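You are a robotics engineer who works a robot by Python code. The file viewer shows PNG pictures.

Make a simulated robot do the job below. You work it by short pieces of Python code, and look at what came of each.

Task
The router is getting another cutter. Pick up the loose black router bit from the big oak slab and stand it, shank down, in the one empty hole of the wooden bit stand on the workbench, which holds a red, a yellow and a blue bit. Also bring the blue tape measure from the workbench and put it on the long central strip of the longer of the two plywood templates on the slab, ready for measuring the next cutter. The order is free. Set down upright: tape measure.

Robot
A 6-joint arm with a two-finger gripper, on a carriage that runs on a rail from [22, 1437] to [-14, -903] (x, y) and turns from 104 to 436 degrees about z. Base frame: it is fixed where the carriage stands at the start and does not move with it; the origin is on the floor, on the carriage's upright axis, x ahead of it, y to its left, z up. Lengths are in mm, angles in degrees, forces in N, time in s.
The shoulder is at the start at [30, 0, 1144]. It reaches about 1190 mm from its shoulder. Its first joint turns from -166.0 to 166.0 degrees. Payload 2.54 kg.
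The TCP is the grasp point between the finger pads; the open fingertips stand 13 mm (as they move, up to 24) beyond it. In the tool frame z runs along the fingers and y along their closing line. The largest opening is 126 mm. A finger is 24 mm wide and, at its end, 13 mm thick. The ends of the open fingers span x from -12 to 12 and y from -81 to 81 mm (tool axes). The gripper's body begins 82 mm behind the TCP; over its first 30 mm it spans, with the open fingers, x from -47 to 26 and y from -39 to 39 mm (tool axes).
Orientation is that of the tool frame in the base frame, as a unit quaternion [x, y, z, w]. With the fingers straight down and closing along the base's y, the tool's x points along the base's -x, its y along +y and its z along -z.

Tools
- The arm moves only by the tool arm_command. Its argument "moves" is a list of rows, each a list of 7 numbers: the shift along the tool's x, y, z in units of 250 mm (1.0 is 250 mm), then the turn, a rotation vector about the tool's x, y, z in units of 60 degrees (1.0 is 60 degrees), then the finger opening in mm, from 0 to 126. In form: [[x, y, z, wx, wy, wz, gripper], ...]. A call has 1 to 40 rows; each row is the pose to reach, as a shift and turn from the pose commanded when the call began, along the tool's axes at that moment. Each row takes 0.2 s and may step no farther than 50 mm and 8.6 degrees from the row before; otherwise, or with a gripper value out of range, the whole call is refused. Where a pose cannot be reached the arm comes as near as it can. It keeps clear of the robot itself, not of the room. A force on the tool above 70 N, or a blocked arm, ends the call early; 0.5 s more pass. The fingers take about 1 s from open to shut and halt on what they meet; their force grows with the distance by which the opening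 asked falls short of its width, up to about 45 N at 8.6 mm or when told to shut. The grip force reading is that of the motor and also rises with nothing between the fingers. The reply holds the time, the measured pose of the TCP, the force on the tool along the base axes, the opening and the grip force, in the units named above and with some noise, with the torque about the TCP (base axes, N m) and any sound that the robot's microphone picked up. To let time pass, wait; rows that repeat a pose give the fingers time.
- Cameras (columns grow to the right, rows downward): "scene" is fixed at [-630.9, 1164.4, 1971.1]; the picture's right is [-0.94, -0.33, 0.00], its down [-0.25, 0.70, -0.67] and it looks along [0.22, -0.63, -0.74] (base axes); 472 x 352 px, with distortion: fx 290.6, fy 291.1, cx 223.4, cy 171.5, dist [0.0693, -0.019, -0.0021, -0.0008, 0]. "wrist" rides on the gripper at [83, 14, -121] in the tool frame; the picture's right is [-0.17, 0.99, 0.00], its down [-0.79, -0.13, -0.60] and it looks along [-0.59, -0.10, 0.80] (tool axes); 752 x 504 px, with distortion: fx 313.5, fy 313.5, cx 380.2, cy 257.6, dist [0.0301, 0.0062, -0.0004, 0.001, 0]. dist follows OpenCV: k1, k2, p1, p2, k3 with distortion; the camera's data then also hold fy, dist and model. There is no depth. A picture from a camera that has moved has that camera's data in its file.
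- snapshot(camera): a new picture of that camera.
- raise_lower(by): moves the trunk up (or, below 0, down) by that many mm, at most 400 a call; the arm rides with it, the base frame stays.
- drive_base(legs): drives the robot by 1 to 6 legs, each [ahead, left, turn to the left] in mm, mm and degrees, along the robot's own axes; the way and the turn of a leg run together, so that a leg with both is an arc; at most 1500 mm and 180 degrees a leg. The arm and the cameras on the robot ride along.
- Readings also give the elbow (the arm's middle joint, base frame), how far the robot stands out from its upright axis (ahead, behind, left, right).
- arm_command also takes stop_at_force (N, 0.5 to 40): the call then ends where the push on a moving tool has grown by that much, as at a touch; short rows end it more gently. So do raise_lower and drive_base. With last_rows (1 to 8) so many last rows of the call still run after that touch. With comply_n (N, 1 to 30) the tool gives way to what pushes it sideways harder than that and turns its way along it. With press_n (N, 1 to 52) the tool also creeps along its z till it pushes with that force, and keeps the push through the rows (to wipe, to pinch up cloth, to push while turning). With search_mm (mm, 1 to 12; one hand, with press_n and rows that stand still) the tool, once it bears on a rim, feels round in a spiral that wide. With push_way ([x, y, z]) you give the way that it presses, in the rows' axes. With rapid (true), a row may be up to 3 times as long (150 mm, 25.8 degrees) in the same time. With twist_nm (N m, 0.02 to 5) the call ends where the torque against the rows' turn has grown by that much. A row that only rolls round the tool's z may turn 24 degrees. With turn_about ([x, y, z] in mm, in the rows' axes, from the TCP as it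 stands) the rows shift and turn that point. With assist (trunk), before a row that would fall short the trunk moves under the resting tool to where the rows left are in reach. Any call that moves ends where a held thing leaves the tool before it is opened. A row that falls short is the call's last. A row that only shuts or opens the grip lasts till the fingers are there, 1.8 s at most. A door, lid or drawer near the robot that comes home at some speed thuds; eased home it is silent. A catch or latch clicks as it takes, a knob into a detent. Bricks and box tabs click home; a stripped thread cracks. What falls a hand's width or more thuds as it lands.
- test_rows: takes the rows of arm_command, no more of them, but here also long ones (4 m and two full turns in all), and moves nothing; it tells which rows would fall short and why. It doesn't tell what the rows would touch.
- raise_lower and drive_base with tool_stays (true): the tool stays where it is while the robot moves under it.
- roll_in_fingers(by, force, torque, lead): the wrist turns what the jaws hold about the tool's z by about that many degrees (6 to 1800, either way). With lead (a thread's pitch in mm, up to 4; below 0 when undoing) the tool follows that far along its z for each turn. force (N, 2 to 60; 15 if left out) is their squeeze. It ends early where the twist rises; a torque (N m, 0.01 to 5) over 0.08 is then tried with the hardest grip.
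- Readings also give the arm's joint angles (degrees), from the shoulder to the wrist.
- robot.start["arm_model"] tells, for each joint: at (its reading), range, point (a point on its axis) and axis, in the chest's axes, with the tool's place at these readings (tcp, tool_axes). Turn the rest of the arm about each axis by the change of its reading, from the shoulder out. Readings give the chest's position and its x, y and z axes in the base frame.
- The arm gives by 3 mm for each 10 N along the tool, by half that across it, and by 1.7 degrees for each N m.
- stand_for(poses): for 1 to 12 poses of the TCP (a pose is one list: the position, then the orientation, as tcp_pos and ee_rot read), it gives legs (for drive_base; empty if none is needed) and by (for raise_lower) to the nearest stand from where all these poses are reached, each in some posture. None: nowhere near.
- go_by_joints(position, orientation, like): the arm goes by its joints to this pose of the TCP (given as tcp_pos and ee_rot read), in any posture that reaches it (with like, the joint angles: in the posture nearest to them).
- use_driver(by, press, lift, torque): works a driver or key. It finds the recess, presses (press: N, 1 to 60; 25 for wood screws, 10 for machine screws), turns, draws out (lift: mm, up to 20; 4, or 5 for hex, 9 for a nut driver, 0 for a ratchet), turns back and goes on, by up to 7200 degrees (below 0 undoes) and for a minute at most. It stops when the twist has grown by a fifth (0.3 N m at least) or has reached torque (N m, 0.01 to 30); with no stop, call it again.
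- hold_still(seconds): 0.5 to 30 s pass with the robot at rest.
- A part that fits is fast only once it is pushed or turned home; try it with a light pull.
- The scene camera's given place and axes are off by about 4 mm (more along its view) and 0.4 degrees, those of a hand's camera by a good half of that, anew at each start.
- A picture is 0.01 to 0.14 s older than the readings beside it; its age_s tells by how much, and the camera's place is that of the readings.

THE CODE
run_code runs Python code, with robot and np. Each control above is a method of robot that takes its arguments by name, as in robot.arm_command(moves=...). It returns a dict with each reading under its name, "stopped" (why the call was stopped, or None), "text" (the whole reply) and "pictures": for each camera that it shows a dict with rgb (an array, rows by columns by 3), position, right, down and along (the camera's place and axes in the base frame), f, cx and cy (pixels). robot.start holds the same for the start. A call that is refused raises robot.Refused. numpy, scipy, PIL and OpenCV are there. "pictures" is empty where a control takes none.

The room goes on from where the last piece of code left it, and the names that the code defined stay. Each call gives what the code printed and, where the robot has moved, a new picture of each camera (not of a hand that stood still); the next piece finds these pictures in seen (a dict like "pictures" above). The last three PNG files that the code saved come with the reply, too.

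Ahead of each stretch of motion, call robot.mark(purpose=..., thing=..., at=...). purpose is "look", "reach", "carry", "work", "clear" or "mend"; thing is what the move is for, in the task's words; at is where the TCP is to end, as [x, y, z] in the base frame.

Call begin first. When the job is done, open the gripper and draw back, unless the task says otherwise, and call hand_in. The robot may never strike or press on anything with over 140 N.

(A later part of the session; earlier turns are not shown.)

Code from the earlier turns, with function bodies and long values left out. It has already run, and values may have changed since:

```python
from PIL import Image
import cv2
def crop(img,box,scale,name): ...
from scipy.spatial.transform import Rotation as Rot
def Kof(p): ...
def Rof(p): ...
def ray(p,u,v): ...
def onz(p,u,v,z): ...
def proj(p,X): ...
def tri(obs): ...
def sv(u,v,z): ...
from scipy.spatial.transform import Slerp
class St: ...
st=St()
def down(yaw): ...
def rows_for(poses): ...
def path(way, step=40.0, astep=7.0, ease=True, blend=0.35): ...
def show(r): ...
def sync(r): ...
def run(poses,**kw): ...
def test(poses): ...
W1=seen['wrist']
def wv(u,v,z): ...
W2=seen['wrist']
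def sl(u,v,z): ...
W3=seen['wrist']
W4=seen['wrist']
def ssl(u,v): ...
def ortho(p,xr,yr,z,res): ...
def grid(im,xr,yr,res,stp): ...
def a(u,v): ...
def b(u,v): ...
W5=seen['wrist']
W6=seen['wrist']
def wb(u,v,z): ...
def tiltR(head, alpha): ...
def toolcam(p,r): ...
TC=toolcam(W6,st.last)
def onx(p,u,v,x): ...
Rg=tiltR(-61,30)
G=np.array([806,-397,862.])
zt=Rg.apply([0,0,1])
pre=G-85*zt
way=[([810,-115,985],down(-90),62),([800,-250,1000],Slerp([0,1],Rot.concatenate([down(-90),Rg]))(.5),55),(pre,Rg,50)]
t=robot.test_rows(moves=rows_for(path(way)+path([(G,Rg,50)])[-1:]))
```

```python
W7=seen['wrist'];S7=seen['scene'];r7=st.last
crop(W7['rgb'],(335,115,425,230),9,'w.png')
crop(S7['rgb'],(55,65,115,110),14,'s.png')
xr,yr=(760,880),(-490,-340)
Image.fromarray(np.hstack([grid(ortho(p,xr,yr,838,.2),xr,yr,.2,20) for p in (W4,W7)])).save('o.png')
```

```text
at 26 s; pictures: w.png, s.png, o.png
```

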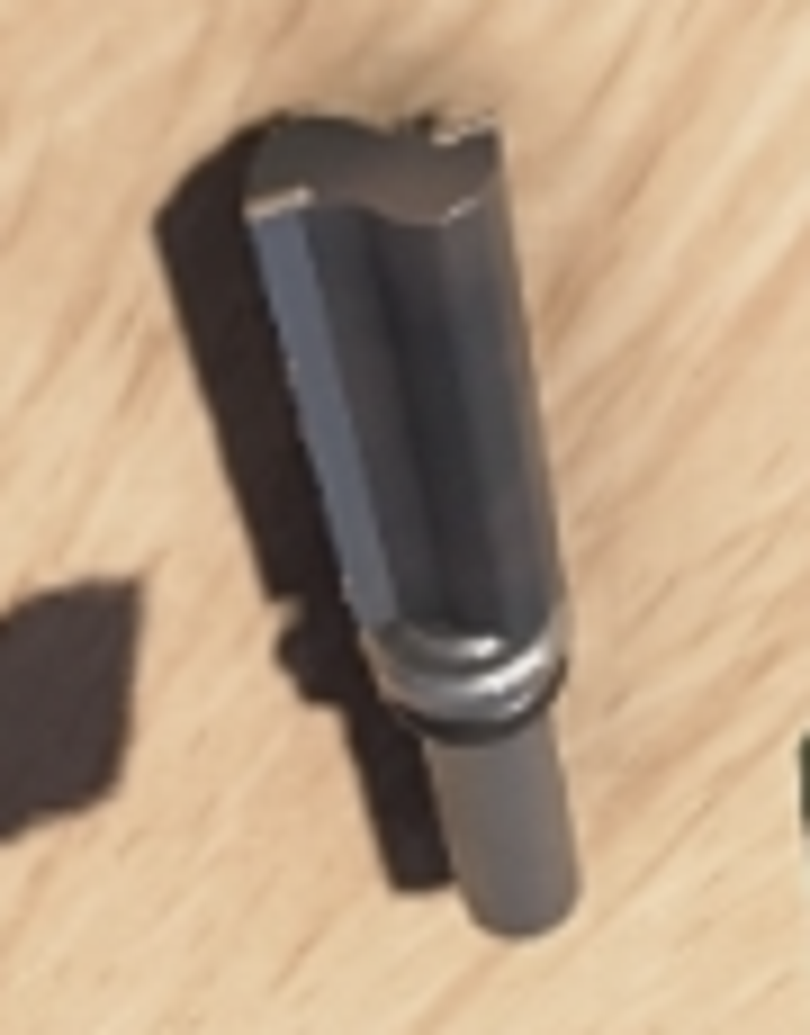

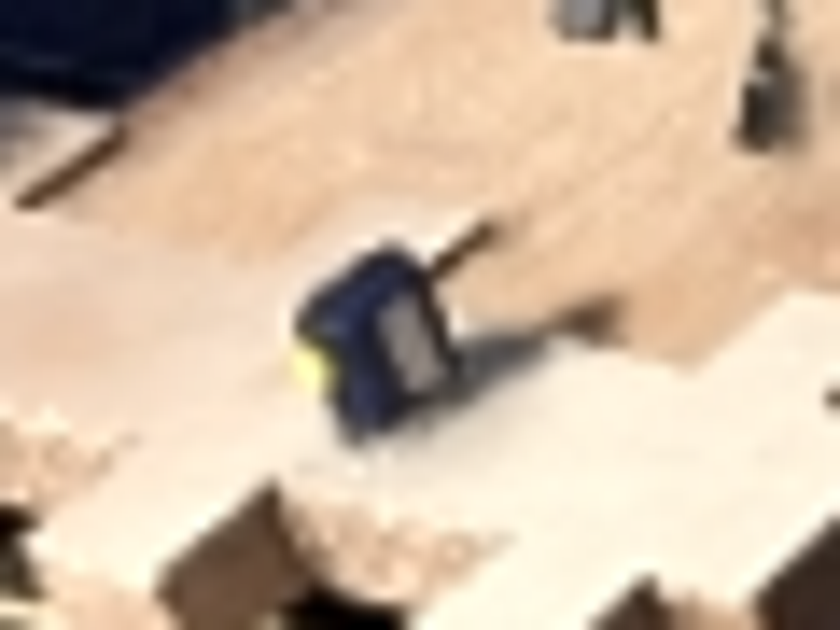

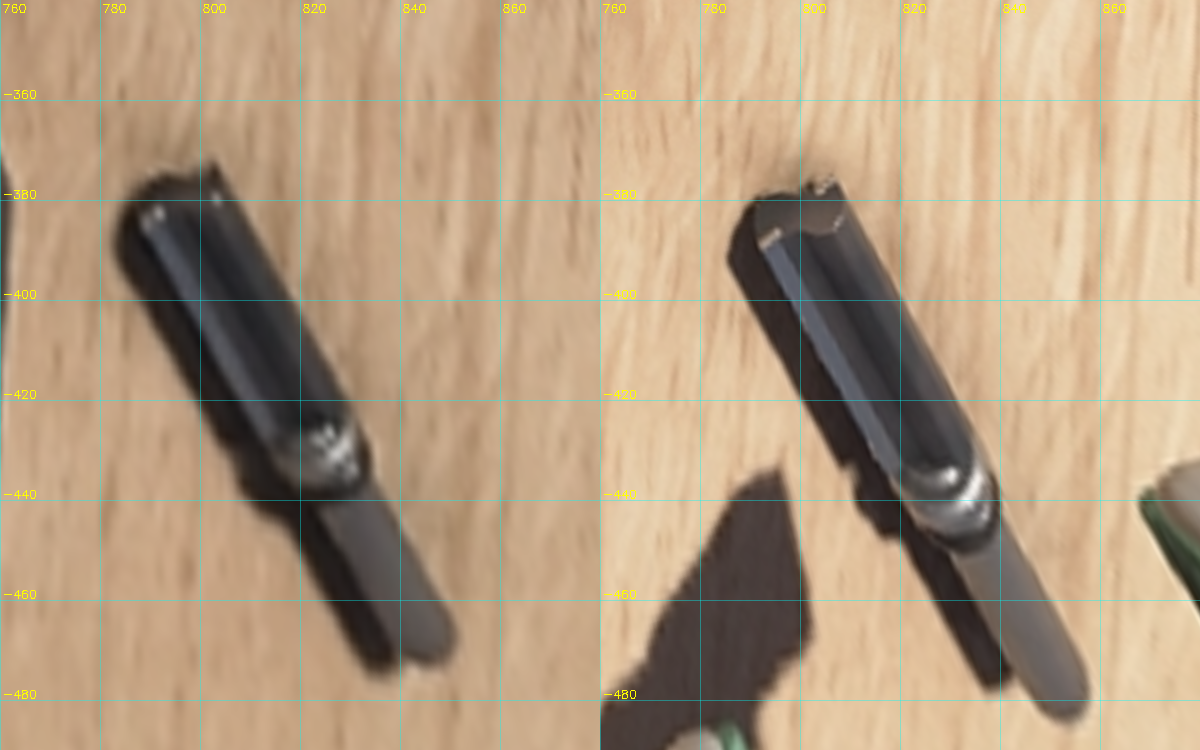

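```python
from scipy.optimize import least_squares
def undist(p,uv): return cv2.undistortPoints(np.array(uv,float).reshape(-1,1,2),Kof(p),np.array(p['dist'],float))[:,0]
def gmask():
    m=np.full((504,752),255,np.uint8)
    cv2.fillPoly(m,[np.array([(120,504),(175,400),(225,385),(160,300),(215,225),(320,200),(335,125),(410,125),(420,185),(560,180),(610,260),(530,370),(560,375),(630,504)])],0)
    return m
def match_plane(pa,pb,z,xr,yr,res=.6,half=20,srch=14,stp=25,thr=.6,ma=None,mb=None):
    A=ortho(pa,xr,yr,z,res);B=ortho(pb,xr,yr,z,res)
    MA=ortho({**pa,'rgb':gmask() if ma is None else ma},xr,yr,z,res);MB=ortho({**pb,'rgb':gmask() if mb is None else mb},xr,yr,z,res)
    def hp(I):
        g=np.log(cv2.cvtColor(I,cv2.COLOR_RGB2GRAY).astype('f4')+20);return cv2.GaussianBlur(g,(0,0),1.3)-cv2.GaussianBlur(g,(0,0),6)
    a_,b_=hp(A),hp(B);out=[];m=half+srch
    for v in range(m,A.shape[0]-m,stp):
        for u in range(m,A.shape[1]-m,stp):
            if MA[v-half-6:v+half+6,u-half-6:u+half+6].min()<250 or MB[v-m:v+m,u-m:u+m].min()<250: continue
            c=cv2.matchTemplate(b_[v-m:v+m+1,u-m:u+m+1],a_[v-half:v+half+1,u-half:u+half+1],cv2.TM_CCOEFF_NORMED)
            j,i=np.unravel_index(c.argmax(),c.shape)
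            if c[j,i]<thr or min(i,j)<1 or max(i,j)>2*srch-1: continue
            H=np.array([[c[j,i+1]+c[j,i-1]-2*c[j,i],(c[j+1,i+1]+c[j-1,i-1]-c[j+1,i-1]-c[j-1,i+1])/4],[0,c[j+1,i]+c[j-1,i]-2*c[j,i]]]);H[1,0]=H[0,1]
            if np.linalg.eigvalsh(-H)[0]<.012: continue
            d=-np.linalg.solve(H,[(c[j,i+1]-c[j,i-1])/2,(c[j+1,i]-c[j-1,i])/2])
            if np.abs(d).max()>1.2: continue
            Pa=np.array([xr[0]+u*res,yr[1]-v*res,z]);Pb=Pa+np.array([(i-srch+d[0])*res,-(j-srch+d[1])*res,0])
            out.append((proj(pa,Pa),proj(pb,Pb),Pa))
    return out
V=dict(W1=W1,W2=W2,W3=W3,W4=W4,W5=W5,W6=W6,W7=W7)
M={}
for ka,kb,z,xr,yr in [('W1','W2',878,(-720,-520),(130,520)),('W1','W3',878,(-800,-450),(130,520)),('W2','W3',878,(-800,-450),(130,520)),
      ('W4','W5',838,(600,1080),(-520,-195)),('W4','W6',838,(600,1080),(-520,-195)),('W5','W6',838,(600,1080),(-520,-195)),('W4','W7',838,(580,1080),(-560,-195)),('W5','W7',838,(580,1080),(-560,-195)),('W6','W7',838,(580,1080),(-560,-195)),
      ('W4','W5',847,(580,1080),(-182,-45)),('W5','W6',847,(580,1080),(-182,-45))]:
    m=match_plane(V[ka],V[kb],z,xr,yr);M[ka,kb,z]=m
    if m:
        T=np.array([tri([(V[ka],*x[0]),(V[kb],*x[1])])[0] for x in m]);print(ka,kb,z,len(m),np.percentile(T[:,2],[25,50,75]))
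```

```text
W1 W2 878 33 [873.81 874.5  878.24]
W1 W3 878 17 [882.67 885.41 897.82]
W2 W3 878 10 [876.75 881.05 884.85]
W4 W5 838 27 [834.65 834.75 834.85]
W4 W6 838 46 [834.01 834.08 834.23]
W5 W6 838 39 [835.65 835.71 835.8 ]
W4 W7 838 45 [838.7  839.35 840.47]
W5 W7 838 15 [835.7  835.8  835.88]
W6 W7 838 25 [834.6  834.72 834.82]
W4 W5 847 27 [847.09 847.42 847.71]
W5 W6 847 33 [843.06 844.49 849.94]
at 26 s; pictures: none, as the robot has not moved
```

```python
def corr(p,h,e=None):
    R=Rof(p);pos=p['position']+R@h[:3];R=R@Rot.from_rotvec(np.radians(h[3:6])).as_matrix()
    if e is not None:
        pos=pos+e[:3];R=Rot.from_rotvec(np.radians(e[3:6])).as_matrix()@R
    return {**p,'position':pos,'right':R[:,0],'down':R[:,1],'along':R[:,2]}
def planept(p,n,z):
    d=np.c_[n,np.ones(len(n))]@Rof(p).T;return p['position']+d*((z-p['position'][2])/d[:,2])[:,None]
def nproj(p,X):
    c=(X-p['position'])@Rof(p);return c[:,:2]/c[:,2:]
def fit(V,M,planes):
    names=list(V);D={k:(undist(V[k[0]],[x[0] for x in m]),undist(V[k[1]],[x[1] for x in m])) for k,m in M.items() if len(m)>2}
    def cams(x): return {n:corr(V[n],x[:6],x[6+6*i:12+6*i]) for i,n in enumerate(names)}
    def res(x):
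        C=cams(x);zs=dict(zip(planes,x[6+6*len(names):]));out=[x[:3]/2.,x[3:6]/.25]
        for i in range(len(names)): out+=[x[6+6*i:9+6*i]/.5,x[9+6*i:12+6*i]/.1]
        for k,(na,nb) in D.items():
            e=(nproj(C[k[1]],planept(C[k[0]],na,zs[k[2]]))-nb).ravel()*313/.4
            out.append(np.sign(e)*np.sqrt(np.log1p(e*e)))
        return np.concatenate(out)
    x0=np.r_[np.zeros(6+6*len(names)),planes];sol=least_squares(res,x0,x_scale='jac')
    cov=np.linalg.inv(sol.jac.T@sol.jac);sd=np.sqrt(np.diag(cov))
    print('hand-eye',sol.x[:6],sd[:6],'planes',sol.x[-len(planes):],sd[-len(planes):],'med',np.median(np.abs(sol.fun)))
    print(sol.x[6:-len(planes)].reshape(-1,6))
    return sol.x[:6],cams(sol.x)
HE,C=fit(V,M,[878,838,847])
def w7(u,v): return (C['W7'],335+u/9-.5,115+v/9-.5)
def w4(u,v): return (C['W4'],495+u/12-.5,225+v/12-.5)
print(tri([w7(248,212),w4(292,288)]),tri([w7(458,212),w4(415,235)]),tri([w7(497,122),w4(415,192)]))
for z in (843,845,847):
    print(z,onz(*w7(373,167),z),onz(*w7(520,890),z),onz(*w4(352,240),z),onz(*w4(712,680),z))
```

```text
hand-eye [ 0.28 -0.48 -3.29  0.07  0.19  0.05] [0.83 1.15 1.1  0.07 0.1  0.11] planes [877.59 837.09 848.83] [1.82 1.75 1.67] med 0.15879432742469574
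[[ 0.51  0.05 -0.67 -0.04 -0.07  0.03]
 [-0.6   0.    0.18  0.07  0.03 -0.03]
 [ 0.09 -0.05  0.49  0.04 -0.02 -0.01]
 [-0.18  0.12  0.07 -0.03  0.02  0.03]
 [ 0.53 -0.29 -0.09  0.05  0.01  0.01]
 [-0.23 -0.07  0.12  0.07  0.01 -0.03]
 [-0.13  0.24 -0.1   0.02 -0.05  0.04]]
(array([ 788.29, -375.78,  848.66]), [0.1, 0.1]) (array([ 801.44, -368.76,  851.68]), [0.1, 0.1]) (array([ 806.71, -372.13,  838.58]), [0.4, 0.4])
843 [ 797.72 -374.47  843.  ] [ 847.38 -464.09  843.  ] [ 797.47 -374.57  843.  ] [ 846.5  -460.97  843.  ]
845 [ 796.89 -372.66  845.  ] [ 845.92 -461.15  845.  ] [ 796.72 -372.98  845.  ] [ 845.49 -458.94  845.  ]
847 [ 796.06 -370.85  847.  ] [ 844.46 -458.2   847.  ] [ 795.96 -371.39  847.  ] [ 844.49 -456.91  847.  ]
at 26 s; pictures: none, as the robot has not moved
```

```python
Rg=tiltR(-60.6,30);zt=Rg.apply([0,0,1]);G=np.array([809.,-394.3,865.5])
robot.mark(purpose='reach',thing='black router bit',at=list(map(float,G)))
off=np.array(r7['tcp_pos'])-st.p;print(off)
r=run(path([(G-12*zt,Rg,44)],step=30))
```

```text
[-2.1   0.03  1.49]
{'stopped': None, 'time_s': 27.0, 'tcp_pos': [805.1, -388.0, 877.8], 'ee_rot': [0.491, 0.832, -0.132, 0.222], 'force': [0.1, 0.6, -0.8], 'moment': [-0.03, 0.02, -0.02], 'opening': 43.1, 'gripper_force': 0.1, 'joint angles': [-149.5, 64.2, 0.0, 128.4, -20.9, 68.0, 45.4], 'robot x, y, heading': [-1.1, 2.8, -169.3], 'trunk travel left (down, up)': [-364.0, 126.0]}
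["joints allow a turn about the tool's z of: [120.0, -210.0]"]
at 27 s; pictures: scene, wrist
```

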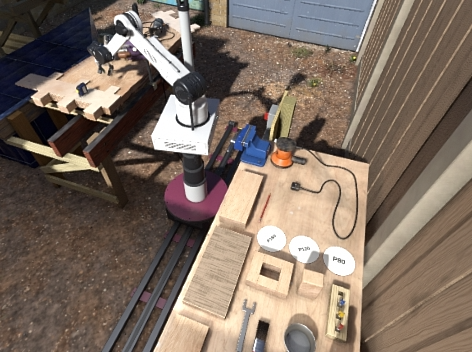

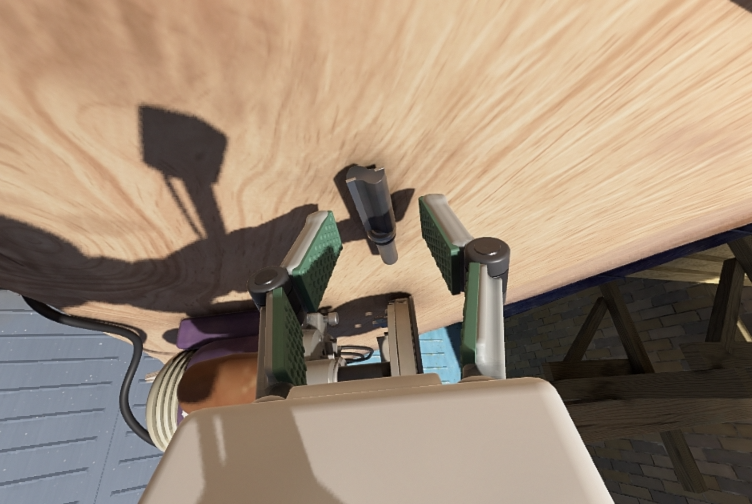

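```python
W8=seen['wrist'];r8=st.last;V['W8']=W8
crop(W8['rgb'],(300,150,450,280),7,'w.png')
for ka in('W7','W4','W6'):
    m=match_plane(V[ka],W8,837,(680,1000),(-560,-280),stp=20);M[ka,'W8',838]=m
    if m:
        T=np.array([tri([(V[ka],*x[0]),(W8,*x[1])])[0] for x in m]);print(ka,len(m),np.percentile(T[:,2],[25,50,75]))
HE,C=fit(V,M,[878,838,847])
```

```text
W7 17 [828.09 829.09 829.45]
W4 13 [835.45 835.57 835.66]
hand-eye [ 0.41 -0.46 -2.71  0.06  0.16  0.07] [0.82 1.12 1.03 0.07 0.09 0.11] planes [877.26 836.02 847.96] [1.77 1.61 1.56] med 0.16476757586599577
[[ 0.48  0.08 -0.69 -0.04 -0.06  0.03]
 [-0.63  0.04  0.22  0.08  0.04 -0.03]
 [ 0.15 -0.12  0.47  0.02 -0.04 -0.01]
 [-0.29  0.22  0.22 -0.04  0.03  0.01]
 [ 0.56 -0.34 -0.2   0.05  0.01  0.01]
 [-0.2  -0.13 -0.08  0.08  0.01 -0.03]
 [-0.67  0.05 -0.55  0.01 -0.02  0.02]
 [ 0.59  0.2   0.62 -0.02 -0.04  0.04]]
at 27 s; pictures: w.png
```

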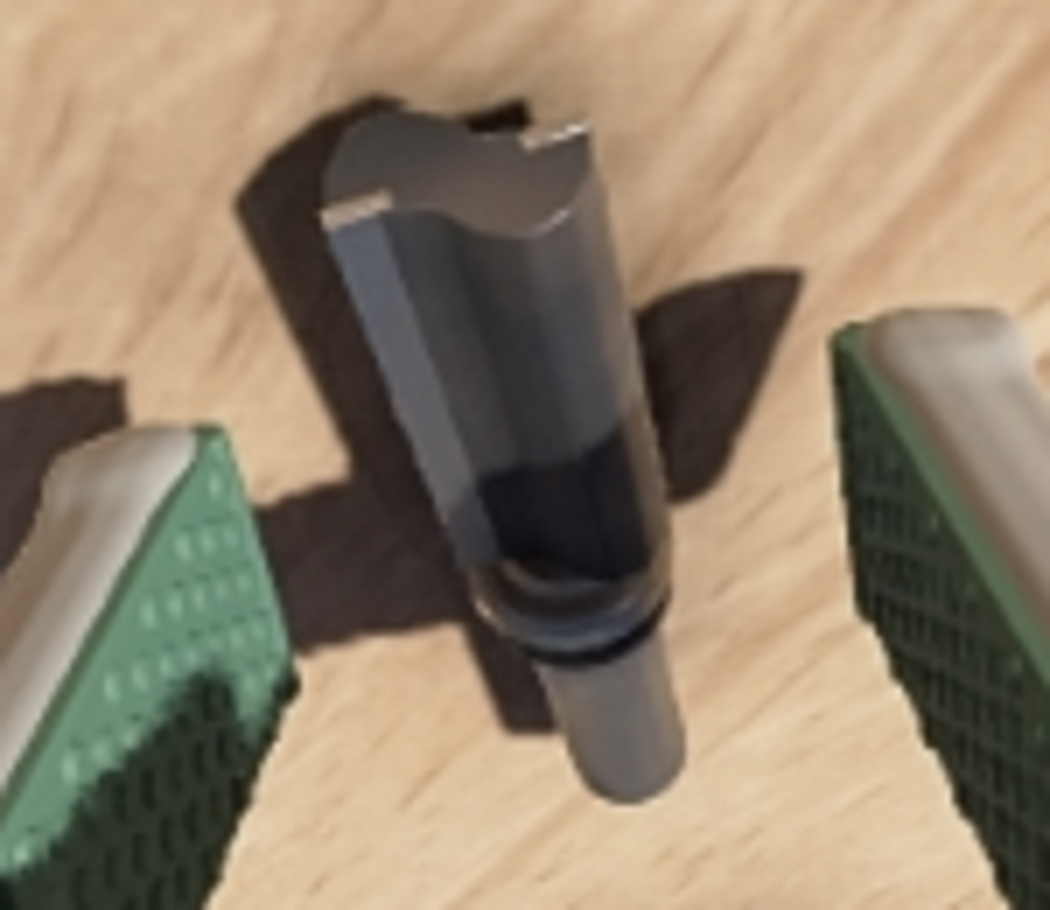

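```python
def w8(u,v): return (C['W8'],300+u/7-.5,150+v/7-.5)
L=tri([w7(246,212),w8(322,218),w4(290,290)]);Rr=tri([w7(497,120),w8(588,126)]);print(L,Rr,np.linalg.norm(L[0]-Rr[0]),(L[0]+Rr[0])/2)
print('lobe',tri([w7(458,212),w8(560,220),w4(415,235)]))
print('shank tip',tri([w7(521,888),w8(626,752),w4(712,682)]))
print('shadow',tri([w7(153,228),w8(236,207)]),tri([w7(392,890),w8(503,732)]))
print('mid',tri([w7(372,166),w8(455,172)]))
for z in(842,844,846): print(z,onz(*w8(455,172),z),onz(*w8(626,752),z))
T8=toolcam(C['W8'],r8)
print('tips',onx(T8,300+835/7-.5,150+330/7-.5,12),onx(T8,300+222/7-.5,150+428/7-.5,12),onx(T8,300+858/7-.5,150+610/7-.5,-12),onx(T8,300+297/7-.5,150+680/7-.5,-12))
```

```text
(array([ 788.07, -377.73,  846.79]), [0.1, 0.1, 0.2]) (array([ 803.18, -366.43,  844.84]), [0.1, 0.1]) 18.966571906554613 [ 795.63 -372.08  845.81]
lobe (array([ 801.98, -370.91,  849.31]), [0.3, 0.4, 0.1])
shank tip (array([ 843.94, -458.66,  846.08]), [0.2, 0.4, 0.4])
shadow (array([ 785.47, -391.26,  836.14]), [0.0, 0.0]) (array([ 837.76, -478.96,  834.95]), [0.4, 0.4])
mid (array([ 795.59, -371.8 ,  845.99]), [0.1, 0.1])
842 [ 797.31 -376.43  842.  ] [ 847.38 -467.04  842.  ]
844 [ 796.4 -374.1  844. ] [ 845.47 -462.88  844.  ]
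846 [ 795.5  -371.77  846.  ] [ 843.56 -458.72  846.  ]
tips [12.   24.   27.25] [ 12.   -22.9   26.59] [-12.    23.52  25.72] [-12.   -22.9   27.06]
at 27 s; pictures: none, as the robot has not moved
```

```python
G=np.array([808.3,-394.,865.]);p0=st.p.copy()
r=run([(p0+(G-p0)*t,Rg,44.) for t in (1/3,2/3,1)],stop_at_force=4)
if not r['stopped']:
    r=run([(st.p,st.R,6.)])
```

```text
{'stopped': None, 'time_s': 28.2, 'tcp_pos': [807.5, -393.4, 866.1], 'ee_rot': [0.491, 0.832, -0.132, 0.222], 'force': [0.3, 0.0, 0.4], 'moment': [0.02, 0.02, -0.03], 'opening': 43.1, 'gripper_force': 0.1, 'joint angles': [-149.2, 65.7, 0.0, 128.7, -20.8, 67.9, 45.1], 'robot x, y, heading': [-1.1, 2.8, -169.3], 'trunk travel left (down, up)': [-364.0, 126.0]}
["joints allow a turn about the tool's z of: [120.0, -210.0]"]
{'stopped': None, 'time_s': 28.9, 'tcp_pos': [807.3, -393.5, 865.9], 'ee_rot': [0.486, 0.835, -0.131, 0.223], 'force': [-0.2, -1.6, 0.1], 'moment': [-0.02, 0.04, -0.01], 'opening': 17.9, 'gripper_force': 41.3, 'joint angles': [-149.1, 65.6, 0.0, 128.8, -20.6, 67.7, 44.5], 'robot x, y, heading': [-1.1, 2.8, -169.3], 'trunk travel left (down, up)': [-364.0, 126.0]}
['mean force: [0.25, 0.06, 0.05]', "joints allow a turn about the tool's z of: [120.0, -210.0]"]
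at 29 s; pictures: scene, wrist
```

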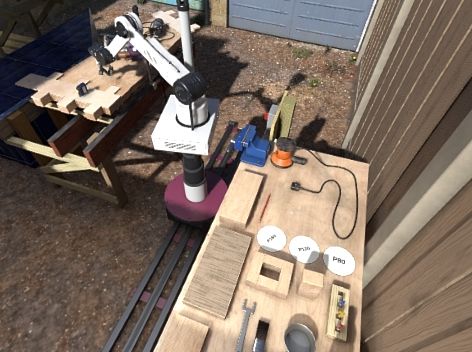

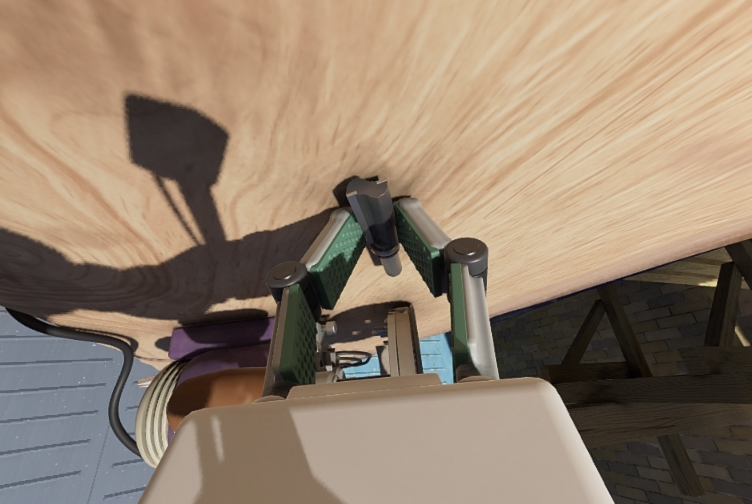

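```python
W9=seen['wrist'];r9=st.last
def Rw(psi,j4,j5,j6): return Rot.from_euler('z',psi,degrees=True)*Rot.from_euler('XYX',[j4,j5,j6],degrees=True)
R0=Rw(134.01,0,90,134.01).inv()*Rot.from_quat([0,1,0,0])
def wristj(p,R,cx,cy,hd):
    wc=np.array(p)-235.7*R.apply([0,0,1]);ax=np.array([cx+30*np.cos(np.radians(hd)),cy+30*np.sin(np.radians(hd))])
    psi=np.degrees(np.arctan2(wc[1]-ax[1],wc[0]-ax[0]))
    e=(Rot.from_euler('z',psi,degrees=True).inv()*R*R0.inv()).as_euler('XYX',degrees=True)
    return psi,(psi-hd+180)%360-180,e,np.linalg.norm(wc[:2]-ax)
print(wristj(r9['tcp_pos'],Rot.from_quat(r9['ee_rot']),0.6,.5,-169.3))
def upR(head,beta=60):
    h=np.array([np.cos(np.radians(head)),np.sin(np.radians(head)),0]);k=np.array([0,0,1.]);b_=np.radians(beta)
    z=h*np.sin(b_)-k*np.cos(b_);x=h*np.cos(b_)+k*np.sin(b_)
    return Rot.from_matrix(np.array([x,np.cross(z,x),z]).T)
print('insert',wristj([-883,654,957],upR(105),4,250,15))
Pe=np.array([669,-361,1150.]);Re=upR(-79.3)
a0=wristj(st.p,st.R,.6,.5,-169.3);a1=wristj(Pe,Re,.6,.5,-169.3);print(a0,a1)
way=[(st.p+[0,0,50],st.R,6.)];p1=way[0][0]
for t in np.linspace(0,1,7)[1:]:
    way.append((p1+(Pe-p1)*np.array([t,t,1-(1-t)**1.4]),Rw(a0[0]+t*(a1[0]-a0[0]),*(a0[2]+t*(a1[2]-a0[2])))*R0,6.))
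ps=path(way,step=35,astep=8.2);print(len(ps))
tipT=np.array([-55,0,54.8]);print(np.array([np.r_[p+R.apply(tipT),p+R.apply([86,14,-121])] for p,R,g in ps[::3]]))
t=test(ps)
```

```text
(np.float64(-20.16118598626293), np.float64(149.1388140137371), array([-20.52,  67.66,  44.33]), np.float64(829.2418219814291))
insert (np.float64(167.01289892175035), np.float64(152.01289892175032), array([ -56.82,   66.02, -104.88]), np.float64(885.8053612071449))
(np.float64(-20.16901207590056), np.float64(149.1309879240995), array([-20.53,  67.63,  44.53]), np.float64(830.2357330421604)) (np.float64(-13.246079328743926), np.float64(156.0539206712561), array([ -57.72,   69.42, -102.52]), np.float64(678.018429141682))
24
[[ 845.13 -459.37  862.12  754.24 -269.53  943.87]
 [ 842.69 -449.09  926.6   722.58 -273.52 1002.31]
 [ 834.85 -430.61  966.23  680.84 -286.17 1046.24]
 [ 819.8  -411.25  997.09  649.12 -302.27 1096.96]
 [ 796.57 -394.37 1020.72  629.74 -316.42 1151.39]
 [ 765.49 -382.65 1039.45  623.06 -323.93 1204.52]
 [ 728.01 -377.61 1055.52  627.68 -321.62 1249.9 ]
 [ 687.02 -378.92 1069.12  639.41 -309.22 1278.55]]
every row is in reach
at 29 s; pictures: scene, wrist
```

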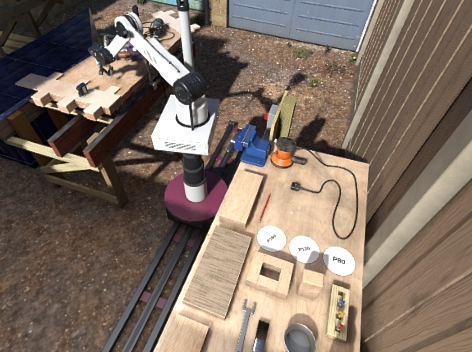

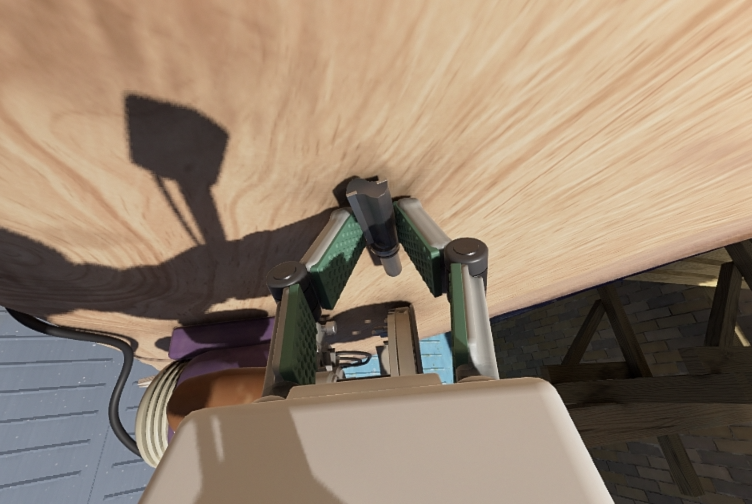

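```python
robot.mark(purpose='carry',thing='black router bit',at=[-883,654,955])
r=run(ps)
```

```text
{'stopped': None, 'time_s': 34.1, 'tcp_pos': [667.5, -357.7, 1151.5], 'ee_rot': [0.664, -0.554, 0.386, 0.321], 'force': [0.2, 0.6, -1.0], 'moment': [0.02, 0.01, 0.0], 'opening': 17.2, 'gripper_force': 45.1, 'joint angles': [-156.3, 33.5, 0.0, 127.0, -58.1, 69.9, -102.0], 'robot x, y, heading': [-1.1, 2.8, -169.3], 'trunk travel left (down, up)': [-364.0, 126.0]}
["joints allow a turn about the tool's z of: [270.0, -70.0]"]
at 34 s; pictures: scene, wrist
```

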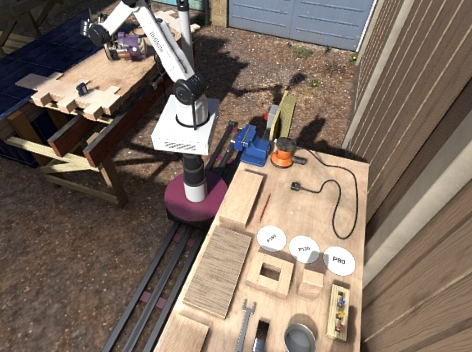

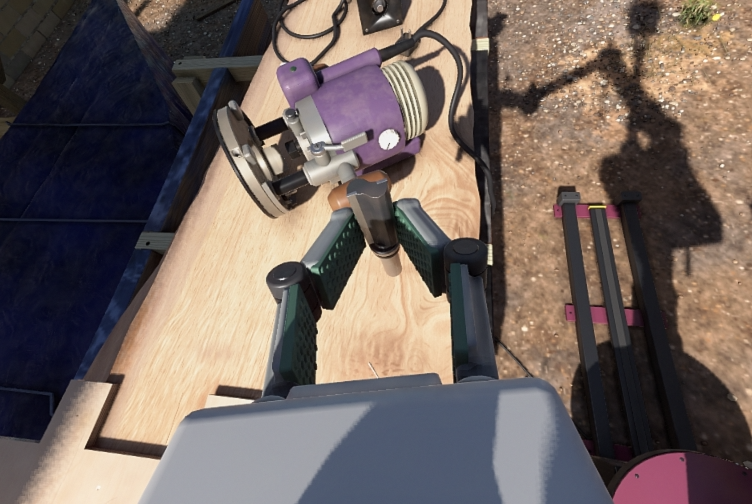

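```python
W10=seen['wrist'];r10=st.last
r=robot.drive_base(legs=[[-50,-245,0],[0,0,180]]);show(r);sync(r);st.last=r;print(r['chest position'],r['chest axes'])
```

```text
{'stopped': None, 'time_s': 43.2, 'tcp_pos': [-678.8, 584.4, 1152.5], 'ee_rot': [0.537, 0.677, 0.312, -0.394], 'force': [0.4, 0.6, -1.3], 'moment': [-0.01, -0.01, -0.02], 'opening': 17.2, 'gripper_force': 45.0, 'joint angles': [-156.3, 33.5, 0.0, 127.0, -58.0, 69.6, -102.2], 'robot x, y, heading': [5.0, 255.4, 13.4], 'trunk travel left (down, up)': [-364.0, 126.0]}
[3.1, 254.5, 1143.4] [[0.9736, 0.2284, 0.0002], [-0.2284, 0.9736, 0.0001], [-0.0001, -0.0001, 1.0]]
at 43 s; pictures: scene, wrist
```

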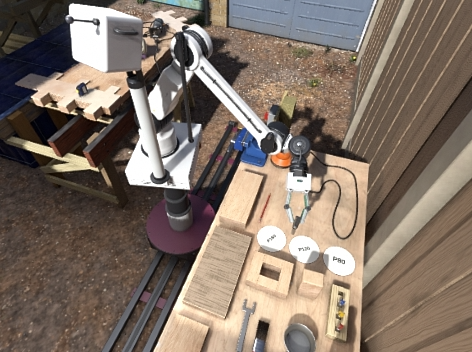

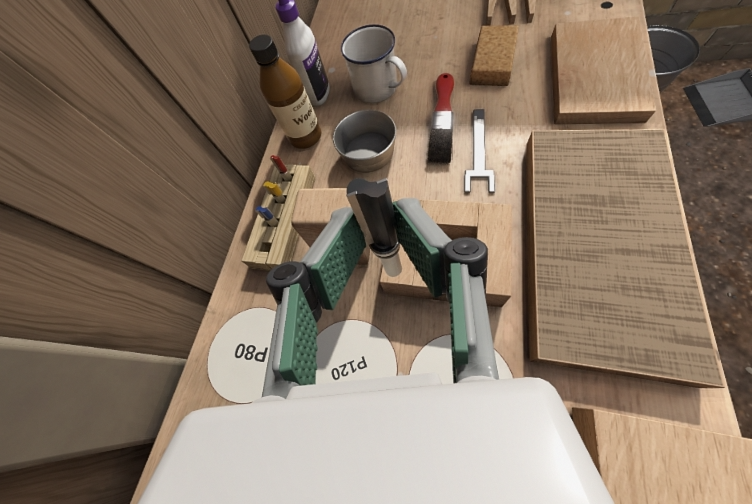

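```python
W11=seen['wrist'];S11=seen['scene'];r11=st.last
crop(W11['rgb'],(230,145,330,280),8,'w.png')
Image.fromarray(np.hstack([cv2.resize(p['rgb'][165:290,335:425],None,fx=6,fy=6,interpolation=cv2.INTER_CUBIC) for p in(W9,W10,W11)])).save('w_bit.png')
C11=corr(W11,HE);C3=C['W3']
print('hole',tri([(C11,265,246.5),(C3,560+664/5-.5,260+265/5-.5)]))
crop(S11['rgb'],(340,100,472,352),4,'s.png')
print('post',onz(C11,170,395,877),onz(C11,190,350,877))
```

```text
hole (array([-892.32,  681.77,  910.52]), [0.0, 0.0])
post [-980.06  477.23  877.  ] [-975.72  534.02  877.  ]
at 43 s; pictures: w.png, w_bit.png, s.png
```

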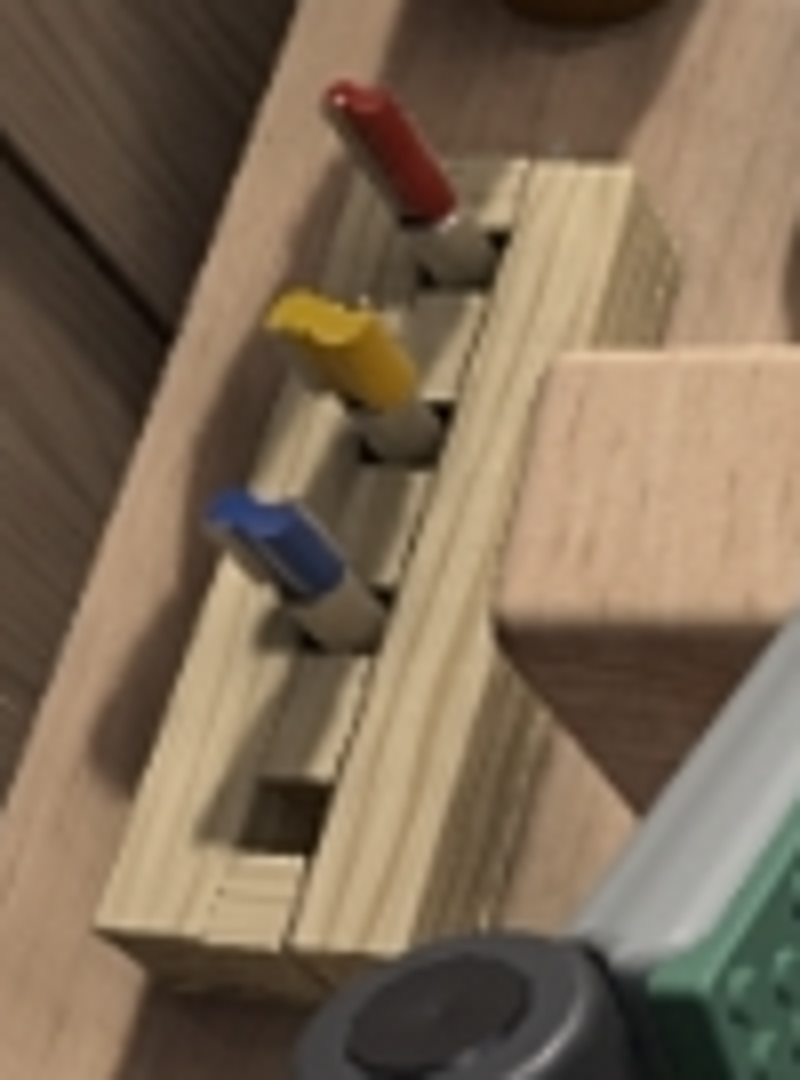

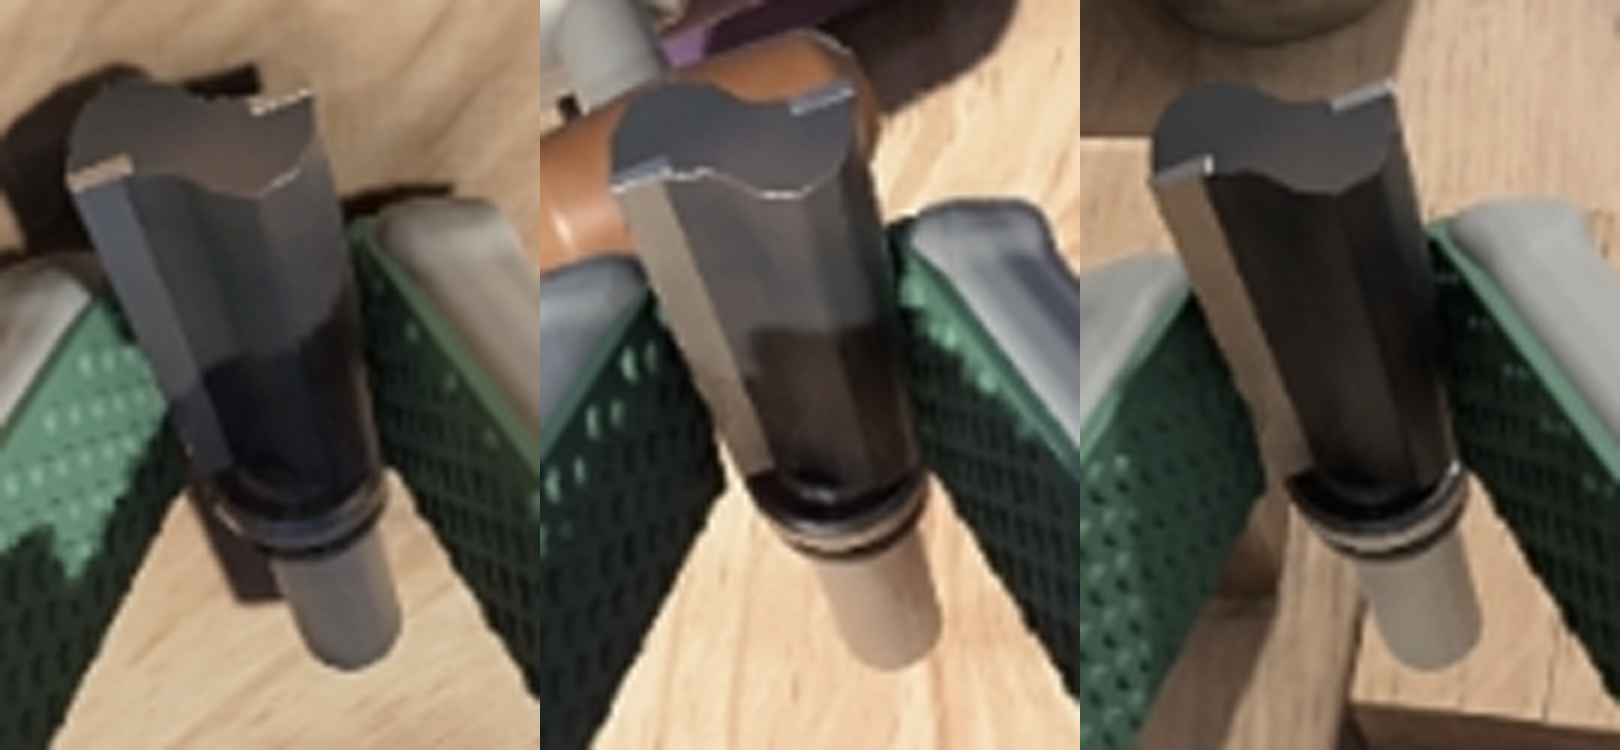

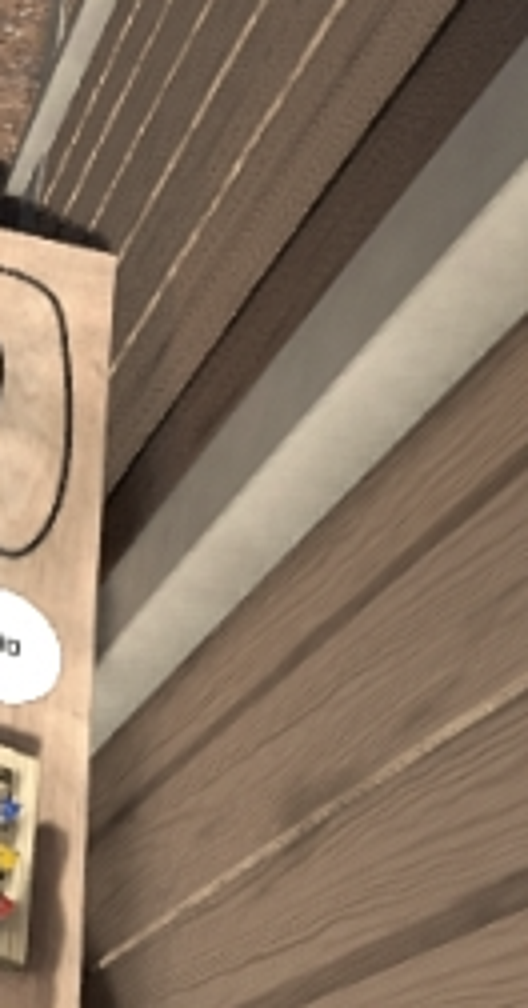

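```python
def bp(u,v,i): return (335+(u-540*i)/6-.5,165+v/6-.5)
C9=corr(W9,HE);R9=Rot.from_quat(r9['ee_rot']);P9=np.array(r9['tcp_pos'])
e9=onz(C9,*bp(191,139,0),845.8);t9=onz(C9,*bp(349,622,0),845.8)
print(e9,t9,np.linalg.norm(e9-t9))
eT=R9.inv().apply(e9-P9);tT=R9.inv().apply(t9-P9);print('in tool',eT,tT,(tT-eT)/np.linalg.norm(tT-eT))
# averaged camera in tool frame
def Tcam(p,r):
    return toolcam(corr(p,HE),r)
for p,r_ in((W6,None),(W7,r7),(W8,r8),(W9,r9),(W10,r10),(W11,r11)):
    if r_: q=Tcam(p,r_);print(q['position'],q['along']*100,q['right']*100)
T11=Tcam(W11,r11);T9=Tcam(W9,r9)
def near(p,uv,X):
    o,d=ray(p,*uv);return o+d*((X-o)@d)
e11=near(T9,bp(1274,134,2),eT);t11=near(T9,bp(1428,621,2),tT);print(e11,t11,(t11-e11)/np.linalg.norm(t11-e11))
def h11(u,v): return (C11,230+u/8-.5,145+v/8-.5)
for z in (908,910.5): print([onz(*h11(u,v),z) for u,v in[(236,852),(305,857),(333,784),(260,778)]])
```

```text
[ 795.17 -373.77  845.8 ] [ 845.31 -460.59  845.8 ] 100.26183729664103
in tool [30.09 -0.77  5.85] [-56.76  -0.01  55.94] [-0.87  0.01  0.5 ]
[  86.33   17.   -123.48] [-59.01  -9.51  80.17] [-16.39  98.65  -0.36]
[  87.05   14.68 -122.51] [-58.88  -9.48  80.27] [-16.43  98.64  -0.4 ]
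[  86.35   14.98 -123.59] [-58.96  -9.99  80.15] [-16.69  98.6    0.02]
[  83.9    16.34 -123.34] [-58.95  -9.57  80.21] [-16.55  98.62  -0.4 ]
[  83.23   14.86 -122.07] [-58.95  -9.44  80.22] [-16.46  98.64  -0.48]
[30.37 -0.5   6.  ] [-56.65  -0.11  56.02] [-0.87  0.    0.5 ]
[array([-900.85,  675.23,  908.  ]), array([-887.6 ,  675.32,  908.  ]), array([-886.5 ,  689.71,  908.  ]), array([-900.72,  689.83,  908.  ])]
[array([-899.18,  674.23,  910.5 ]), array([-886.02,  674.32,  910.5 ]), array([-884.92,  688.62,  910.5 ]), array([-899.06,  688.73,  910.5 ])]
at 43 s; pictures: none, as the robot has not moved
```

```python
tipT=np.array([-56.7,0,56.]);Ri=upR(103.5);H=np.array([-892.3,681.6,910.5])
def tcp_for(tip,R=None): return np.array(tip,float)-(Ri if R is None else R).apply(tipT)
robot.mark(purpose='carry',thing='black router bit',at=list(map(float,tcp_for(H-[0,0,25]))))
ps=path([(tcp_for([-885,660,1020]),Ri,6.),(tcp_for(H+[0,0,22]),Ri,6.)],step=35,blend=.5)
print(np.array([p+R.apply(tipT) for p,R,g in ps]))
t=test(ps)
if 'every row' in t['text']: r=run(ps)
```

```text
[[-698.51  608.6  1071.4 ]
 [-728.42  616.85 1063.16]
 [-758.33  625.09 1054.92]
 [-788.24  633.33 1046.67]
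 [-818.15  641.58 1038.43]
 [-847.92  649.82 1030.06]
 [-871.3   657.91 1016.36]
 [-884.98  665.82  994.55]
 [-889.58  673.54  965.14]
 [-891.39  678.91  943.38]
 [-892.3   681.6   932.5 ]]
every row is in reach
{'stopped': None, 'time_s': 45.9, 'tcp_pos': [-889.1, 662.2, 1008.1], 'ee_rot': [0.536, 0.68, 0.311, -0.393], 'force': [-0.1, 0.7, -0.6], 'moment': [-0.04, 0.02, -0.03], 'opening': 17.2, 'gripper_force': 44.6, 'joint angles': [-153.8, 70.5, 0.0, 114.1, -57.3, 67.4, -104.0], 'robot x, y, heading': [5.0, 255.4, 13.4], 'trunk travel left (down, up)': [-364.0, 126.0]}
["joints allow a turn about the tool's z of: [270.0, -60.0]"]
at 46 s; pictures: scene, wrist
```

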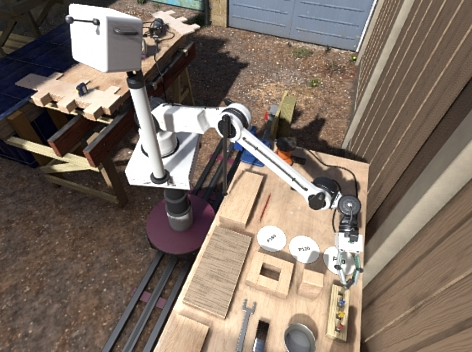

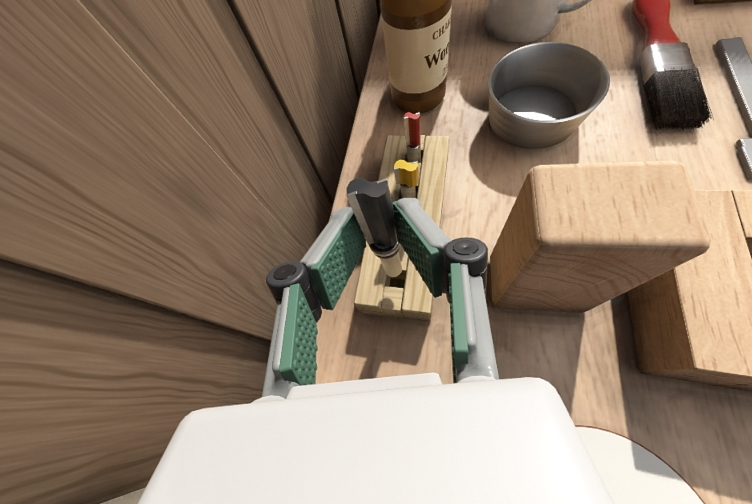

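```python
W12=seen['wrist'];r12=st.last
sn=[robot.snapshot(camera='wrist') for _ in range(5)]
print(sn[0].keys())
ims=[x['pictures']['wrist'] for x in sn]
for x in ims: print(x['position'],x['along']*100)
avg=np.mean([x['rgb'].astype(float) for x in ims+[W12]],0).astype(np.uint8)
crop(avg,(350,235,445,330),11,'w.png')
crop(avg,(340,100,460,330),4.5,'w2.png')
```

```text
dict_keys(['stopped', 'text', 'taken', 'pictures'])
[-861.1  604.2 1140. ] [-18.94  36.97 -90.97]
[-861.1  604.2 1140. ] [-18.94  36.97 -90.97]
[-861.1  604.2 1140. ] [-18.94  36.97 -90.97]
[-861.1  604.2 1140. ] [-18.94  36.97 -90.97]
[-861.1  604.2 1140. ] [-18.94  36.97 -90.97]
at 46 s; pictures: w.png, w2.png
```

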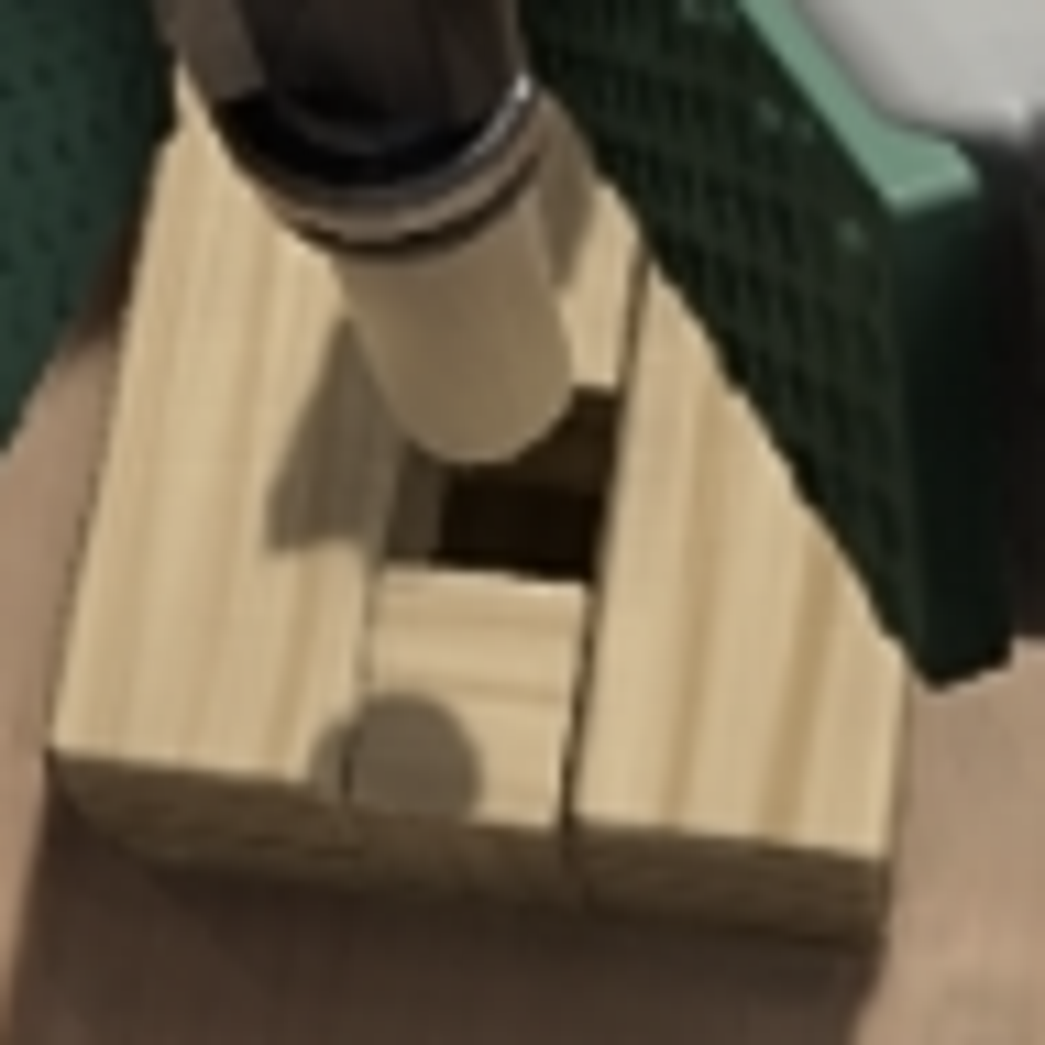

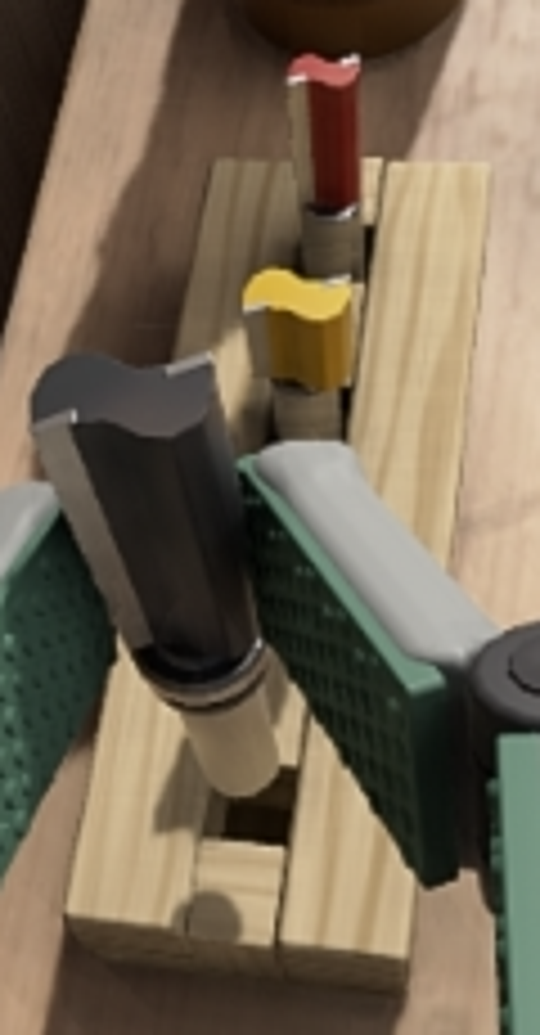

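```python
C12=corr(ims[0],HE)
def h12(u,v): return (C12,350+u/11-.5,235+v/11-.5)
def h3(u,v): return (C3,560+u/5-.5,260+v/5-.5)
print('corner',tri([h12(48,748),h11(95,926)]),tri([h12(48,748),h11(95,926),h3(808,180)]))
print('hole nl',tri([h12(383,562),h11(236,852)]),'nr',tri([h12(592,584),h11(307,857)]),'fr',tri([h12(620,390),h11(335,784)]))
print('far corner',tri([(C12,340+490/4.5-.5,100+164/4.5-.5),h11(632,164)]))
for z in (908.5,910.5):
    nl,nr,fr=[onz(*h12(u,v),z) for u,v in[(383,562),(592,584),(620,390)]];print(z,nl,nr,fr,(nl+fr)/2,np.linalg.norm(nr-nl),np.linalg.norm(fr-nr))
# shank end outline -> centre, at the known depth from the camera
camrel=Rof(C9).T@(t9-C9['position']);tipW=C12['position']+Rof(C12)@camrel;print('tip',tipW)
pts=np.array([onz(*h12(u,v),tipW[2])[:2] for u,v in[(392,412),(410,438),(440,457),(475,463),(510,457),(545,435),(568,405),(573,375)]])
f=least_squares(lambda x:np.linalg.norm(pts-x[:2],axis=1)-x[2],[*tipW[:2],6.3]);print(f.x,f.fun)
f=least_squares(lambda x:np.linalg.norm(pts-x[:2],axis=1)-6.35,[*tipW[:2]]);print(f.x,f.fun)
endW=C12['position']+Rof(C12)@(Rof(C9).T@(e9-C9['position']));print('cutter end',endW,onz(C12,*bp(1274,134,2),endW[2]))
```

```text
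corner (array([-924.03,  659.88,  906.4 ]), [0.2, 0.2]) (array([-922.6 ,  659.16,  909.4 ]), [0.6, 0.7, 0.4])
hole nl (array([-901.84,  676.07,  906.51]), [0.2, 0.2]) nr (array([-886.29,  675.03,  909.49]), [0.3, 0.3]) fr (array([-886.17,  690.18,  907.97]), [0.4, 0.4])
far corner (array([-862.03,  826.2 ,  909.69]), [0.3, 0.3])
908.5 [-901.46  675.7   908.5 ] [-886.36  675.61  908.5 ] [-886.08  690.39  908.5 ] [-893.77  683.05  908.5 ] 15.100222605447362 14.785032417729225
910.5 [-901.11  675.09  910.5 ] [-886.14  675.    910.5 ] [-885.86  689.65  910.5 ] [-893.48  682.37  910.5 ] 14.97121180190498 14.658714484381482
tip [-893.56  683.18  929.28]
[-893.28  682.98    6.33] [-0.01  0.02  0.02 -0.02 -0.01 -0.04  0.08 -0.04]
[-893.28  683.01] [-0.03  0.01  0.02 -0.01 -0.01 -0.03  0.08 -0.06]
cutter end [-894.56  682.46 1029.53] [-894.4   682.91 1029.53]
at 46 s; pictures: none, as the robot has not moved
```

```python
p0=st.p+np.array([-.4,-.1,0])
robot.mark(purpose='carry',thing='black router bit',at=list(map(float,p0-[0,0,50])))
r=run([(p0-[0,0,4.*i],Ri,6.) for i in range(1,15)],stop_at_force=4)
```

```text
{'stopped': "stopped in row 7: the force on the tool changed by as much as was asked; the commanded pose now lies on the row's line, as far along as the tool got", 'time_s': 47.8, 'tcp_pos': [-888.2, 661.5, 989.5], 'ee_rot': [0.536, 0.68, 0.311, -0.392], 'force': [0.2, -0.8, 1.1], 'moment': [-0.02, -0.05, 0.02], 'opening': 17.2, 'gripper_force': 44.4, 'joint angles': [-153.8, 71.6, 0.0, 115.6, -57.3, 67.4, -104.0], 'robot x, y, heading': [5.0, 255.4, 13.4], 'trunk travel left (down, up)': [-364.0, 126.0]}
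["joints allow a turn about the tool's z of: [270.0, -60.0]", "stopped in row 7: the force on the tool changed by as much as was asked; the commanded pose now lies on the row's line, as far along as the tool got"]
at 48 s; pictures: scene, wrist
```

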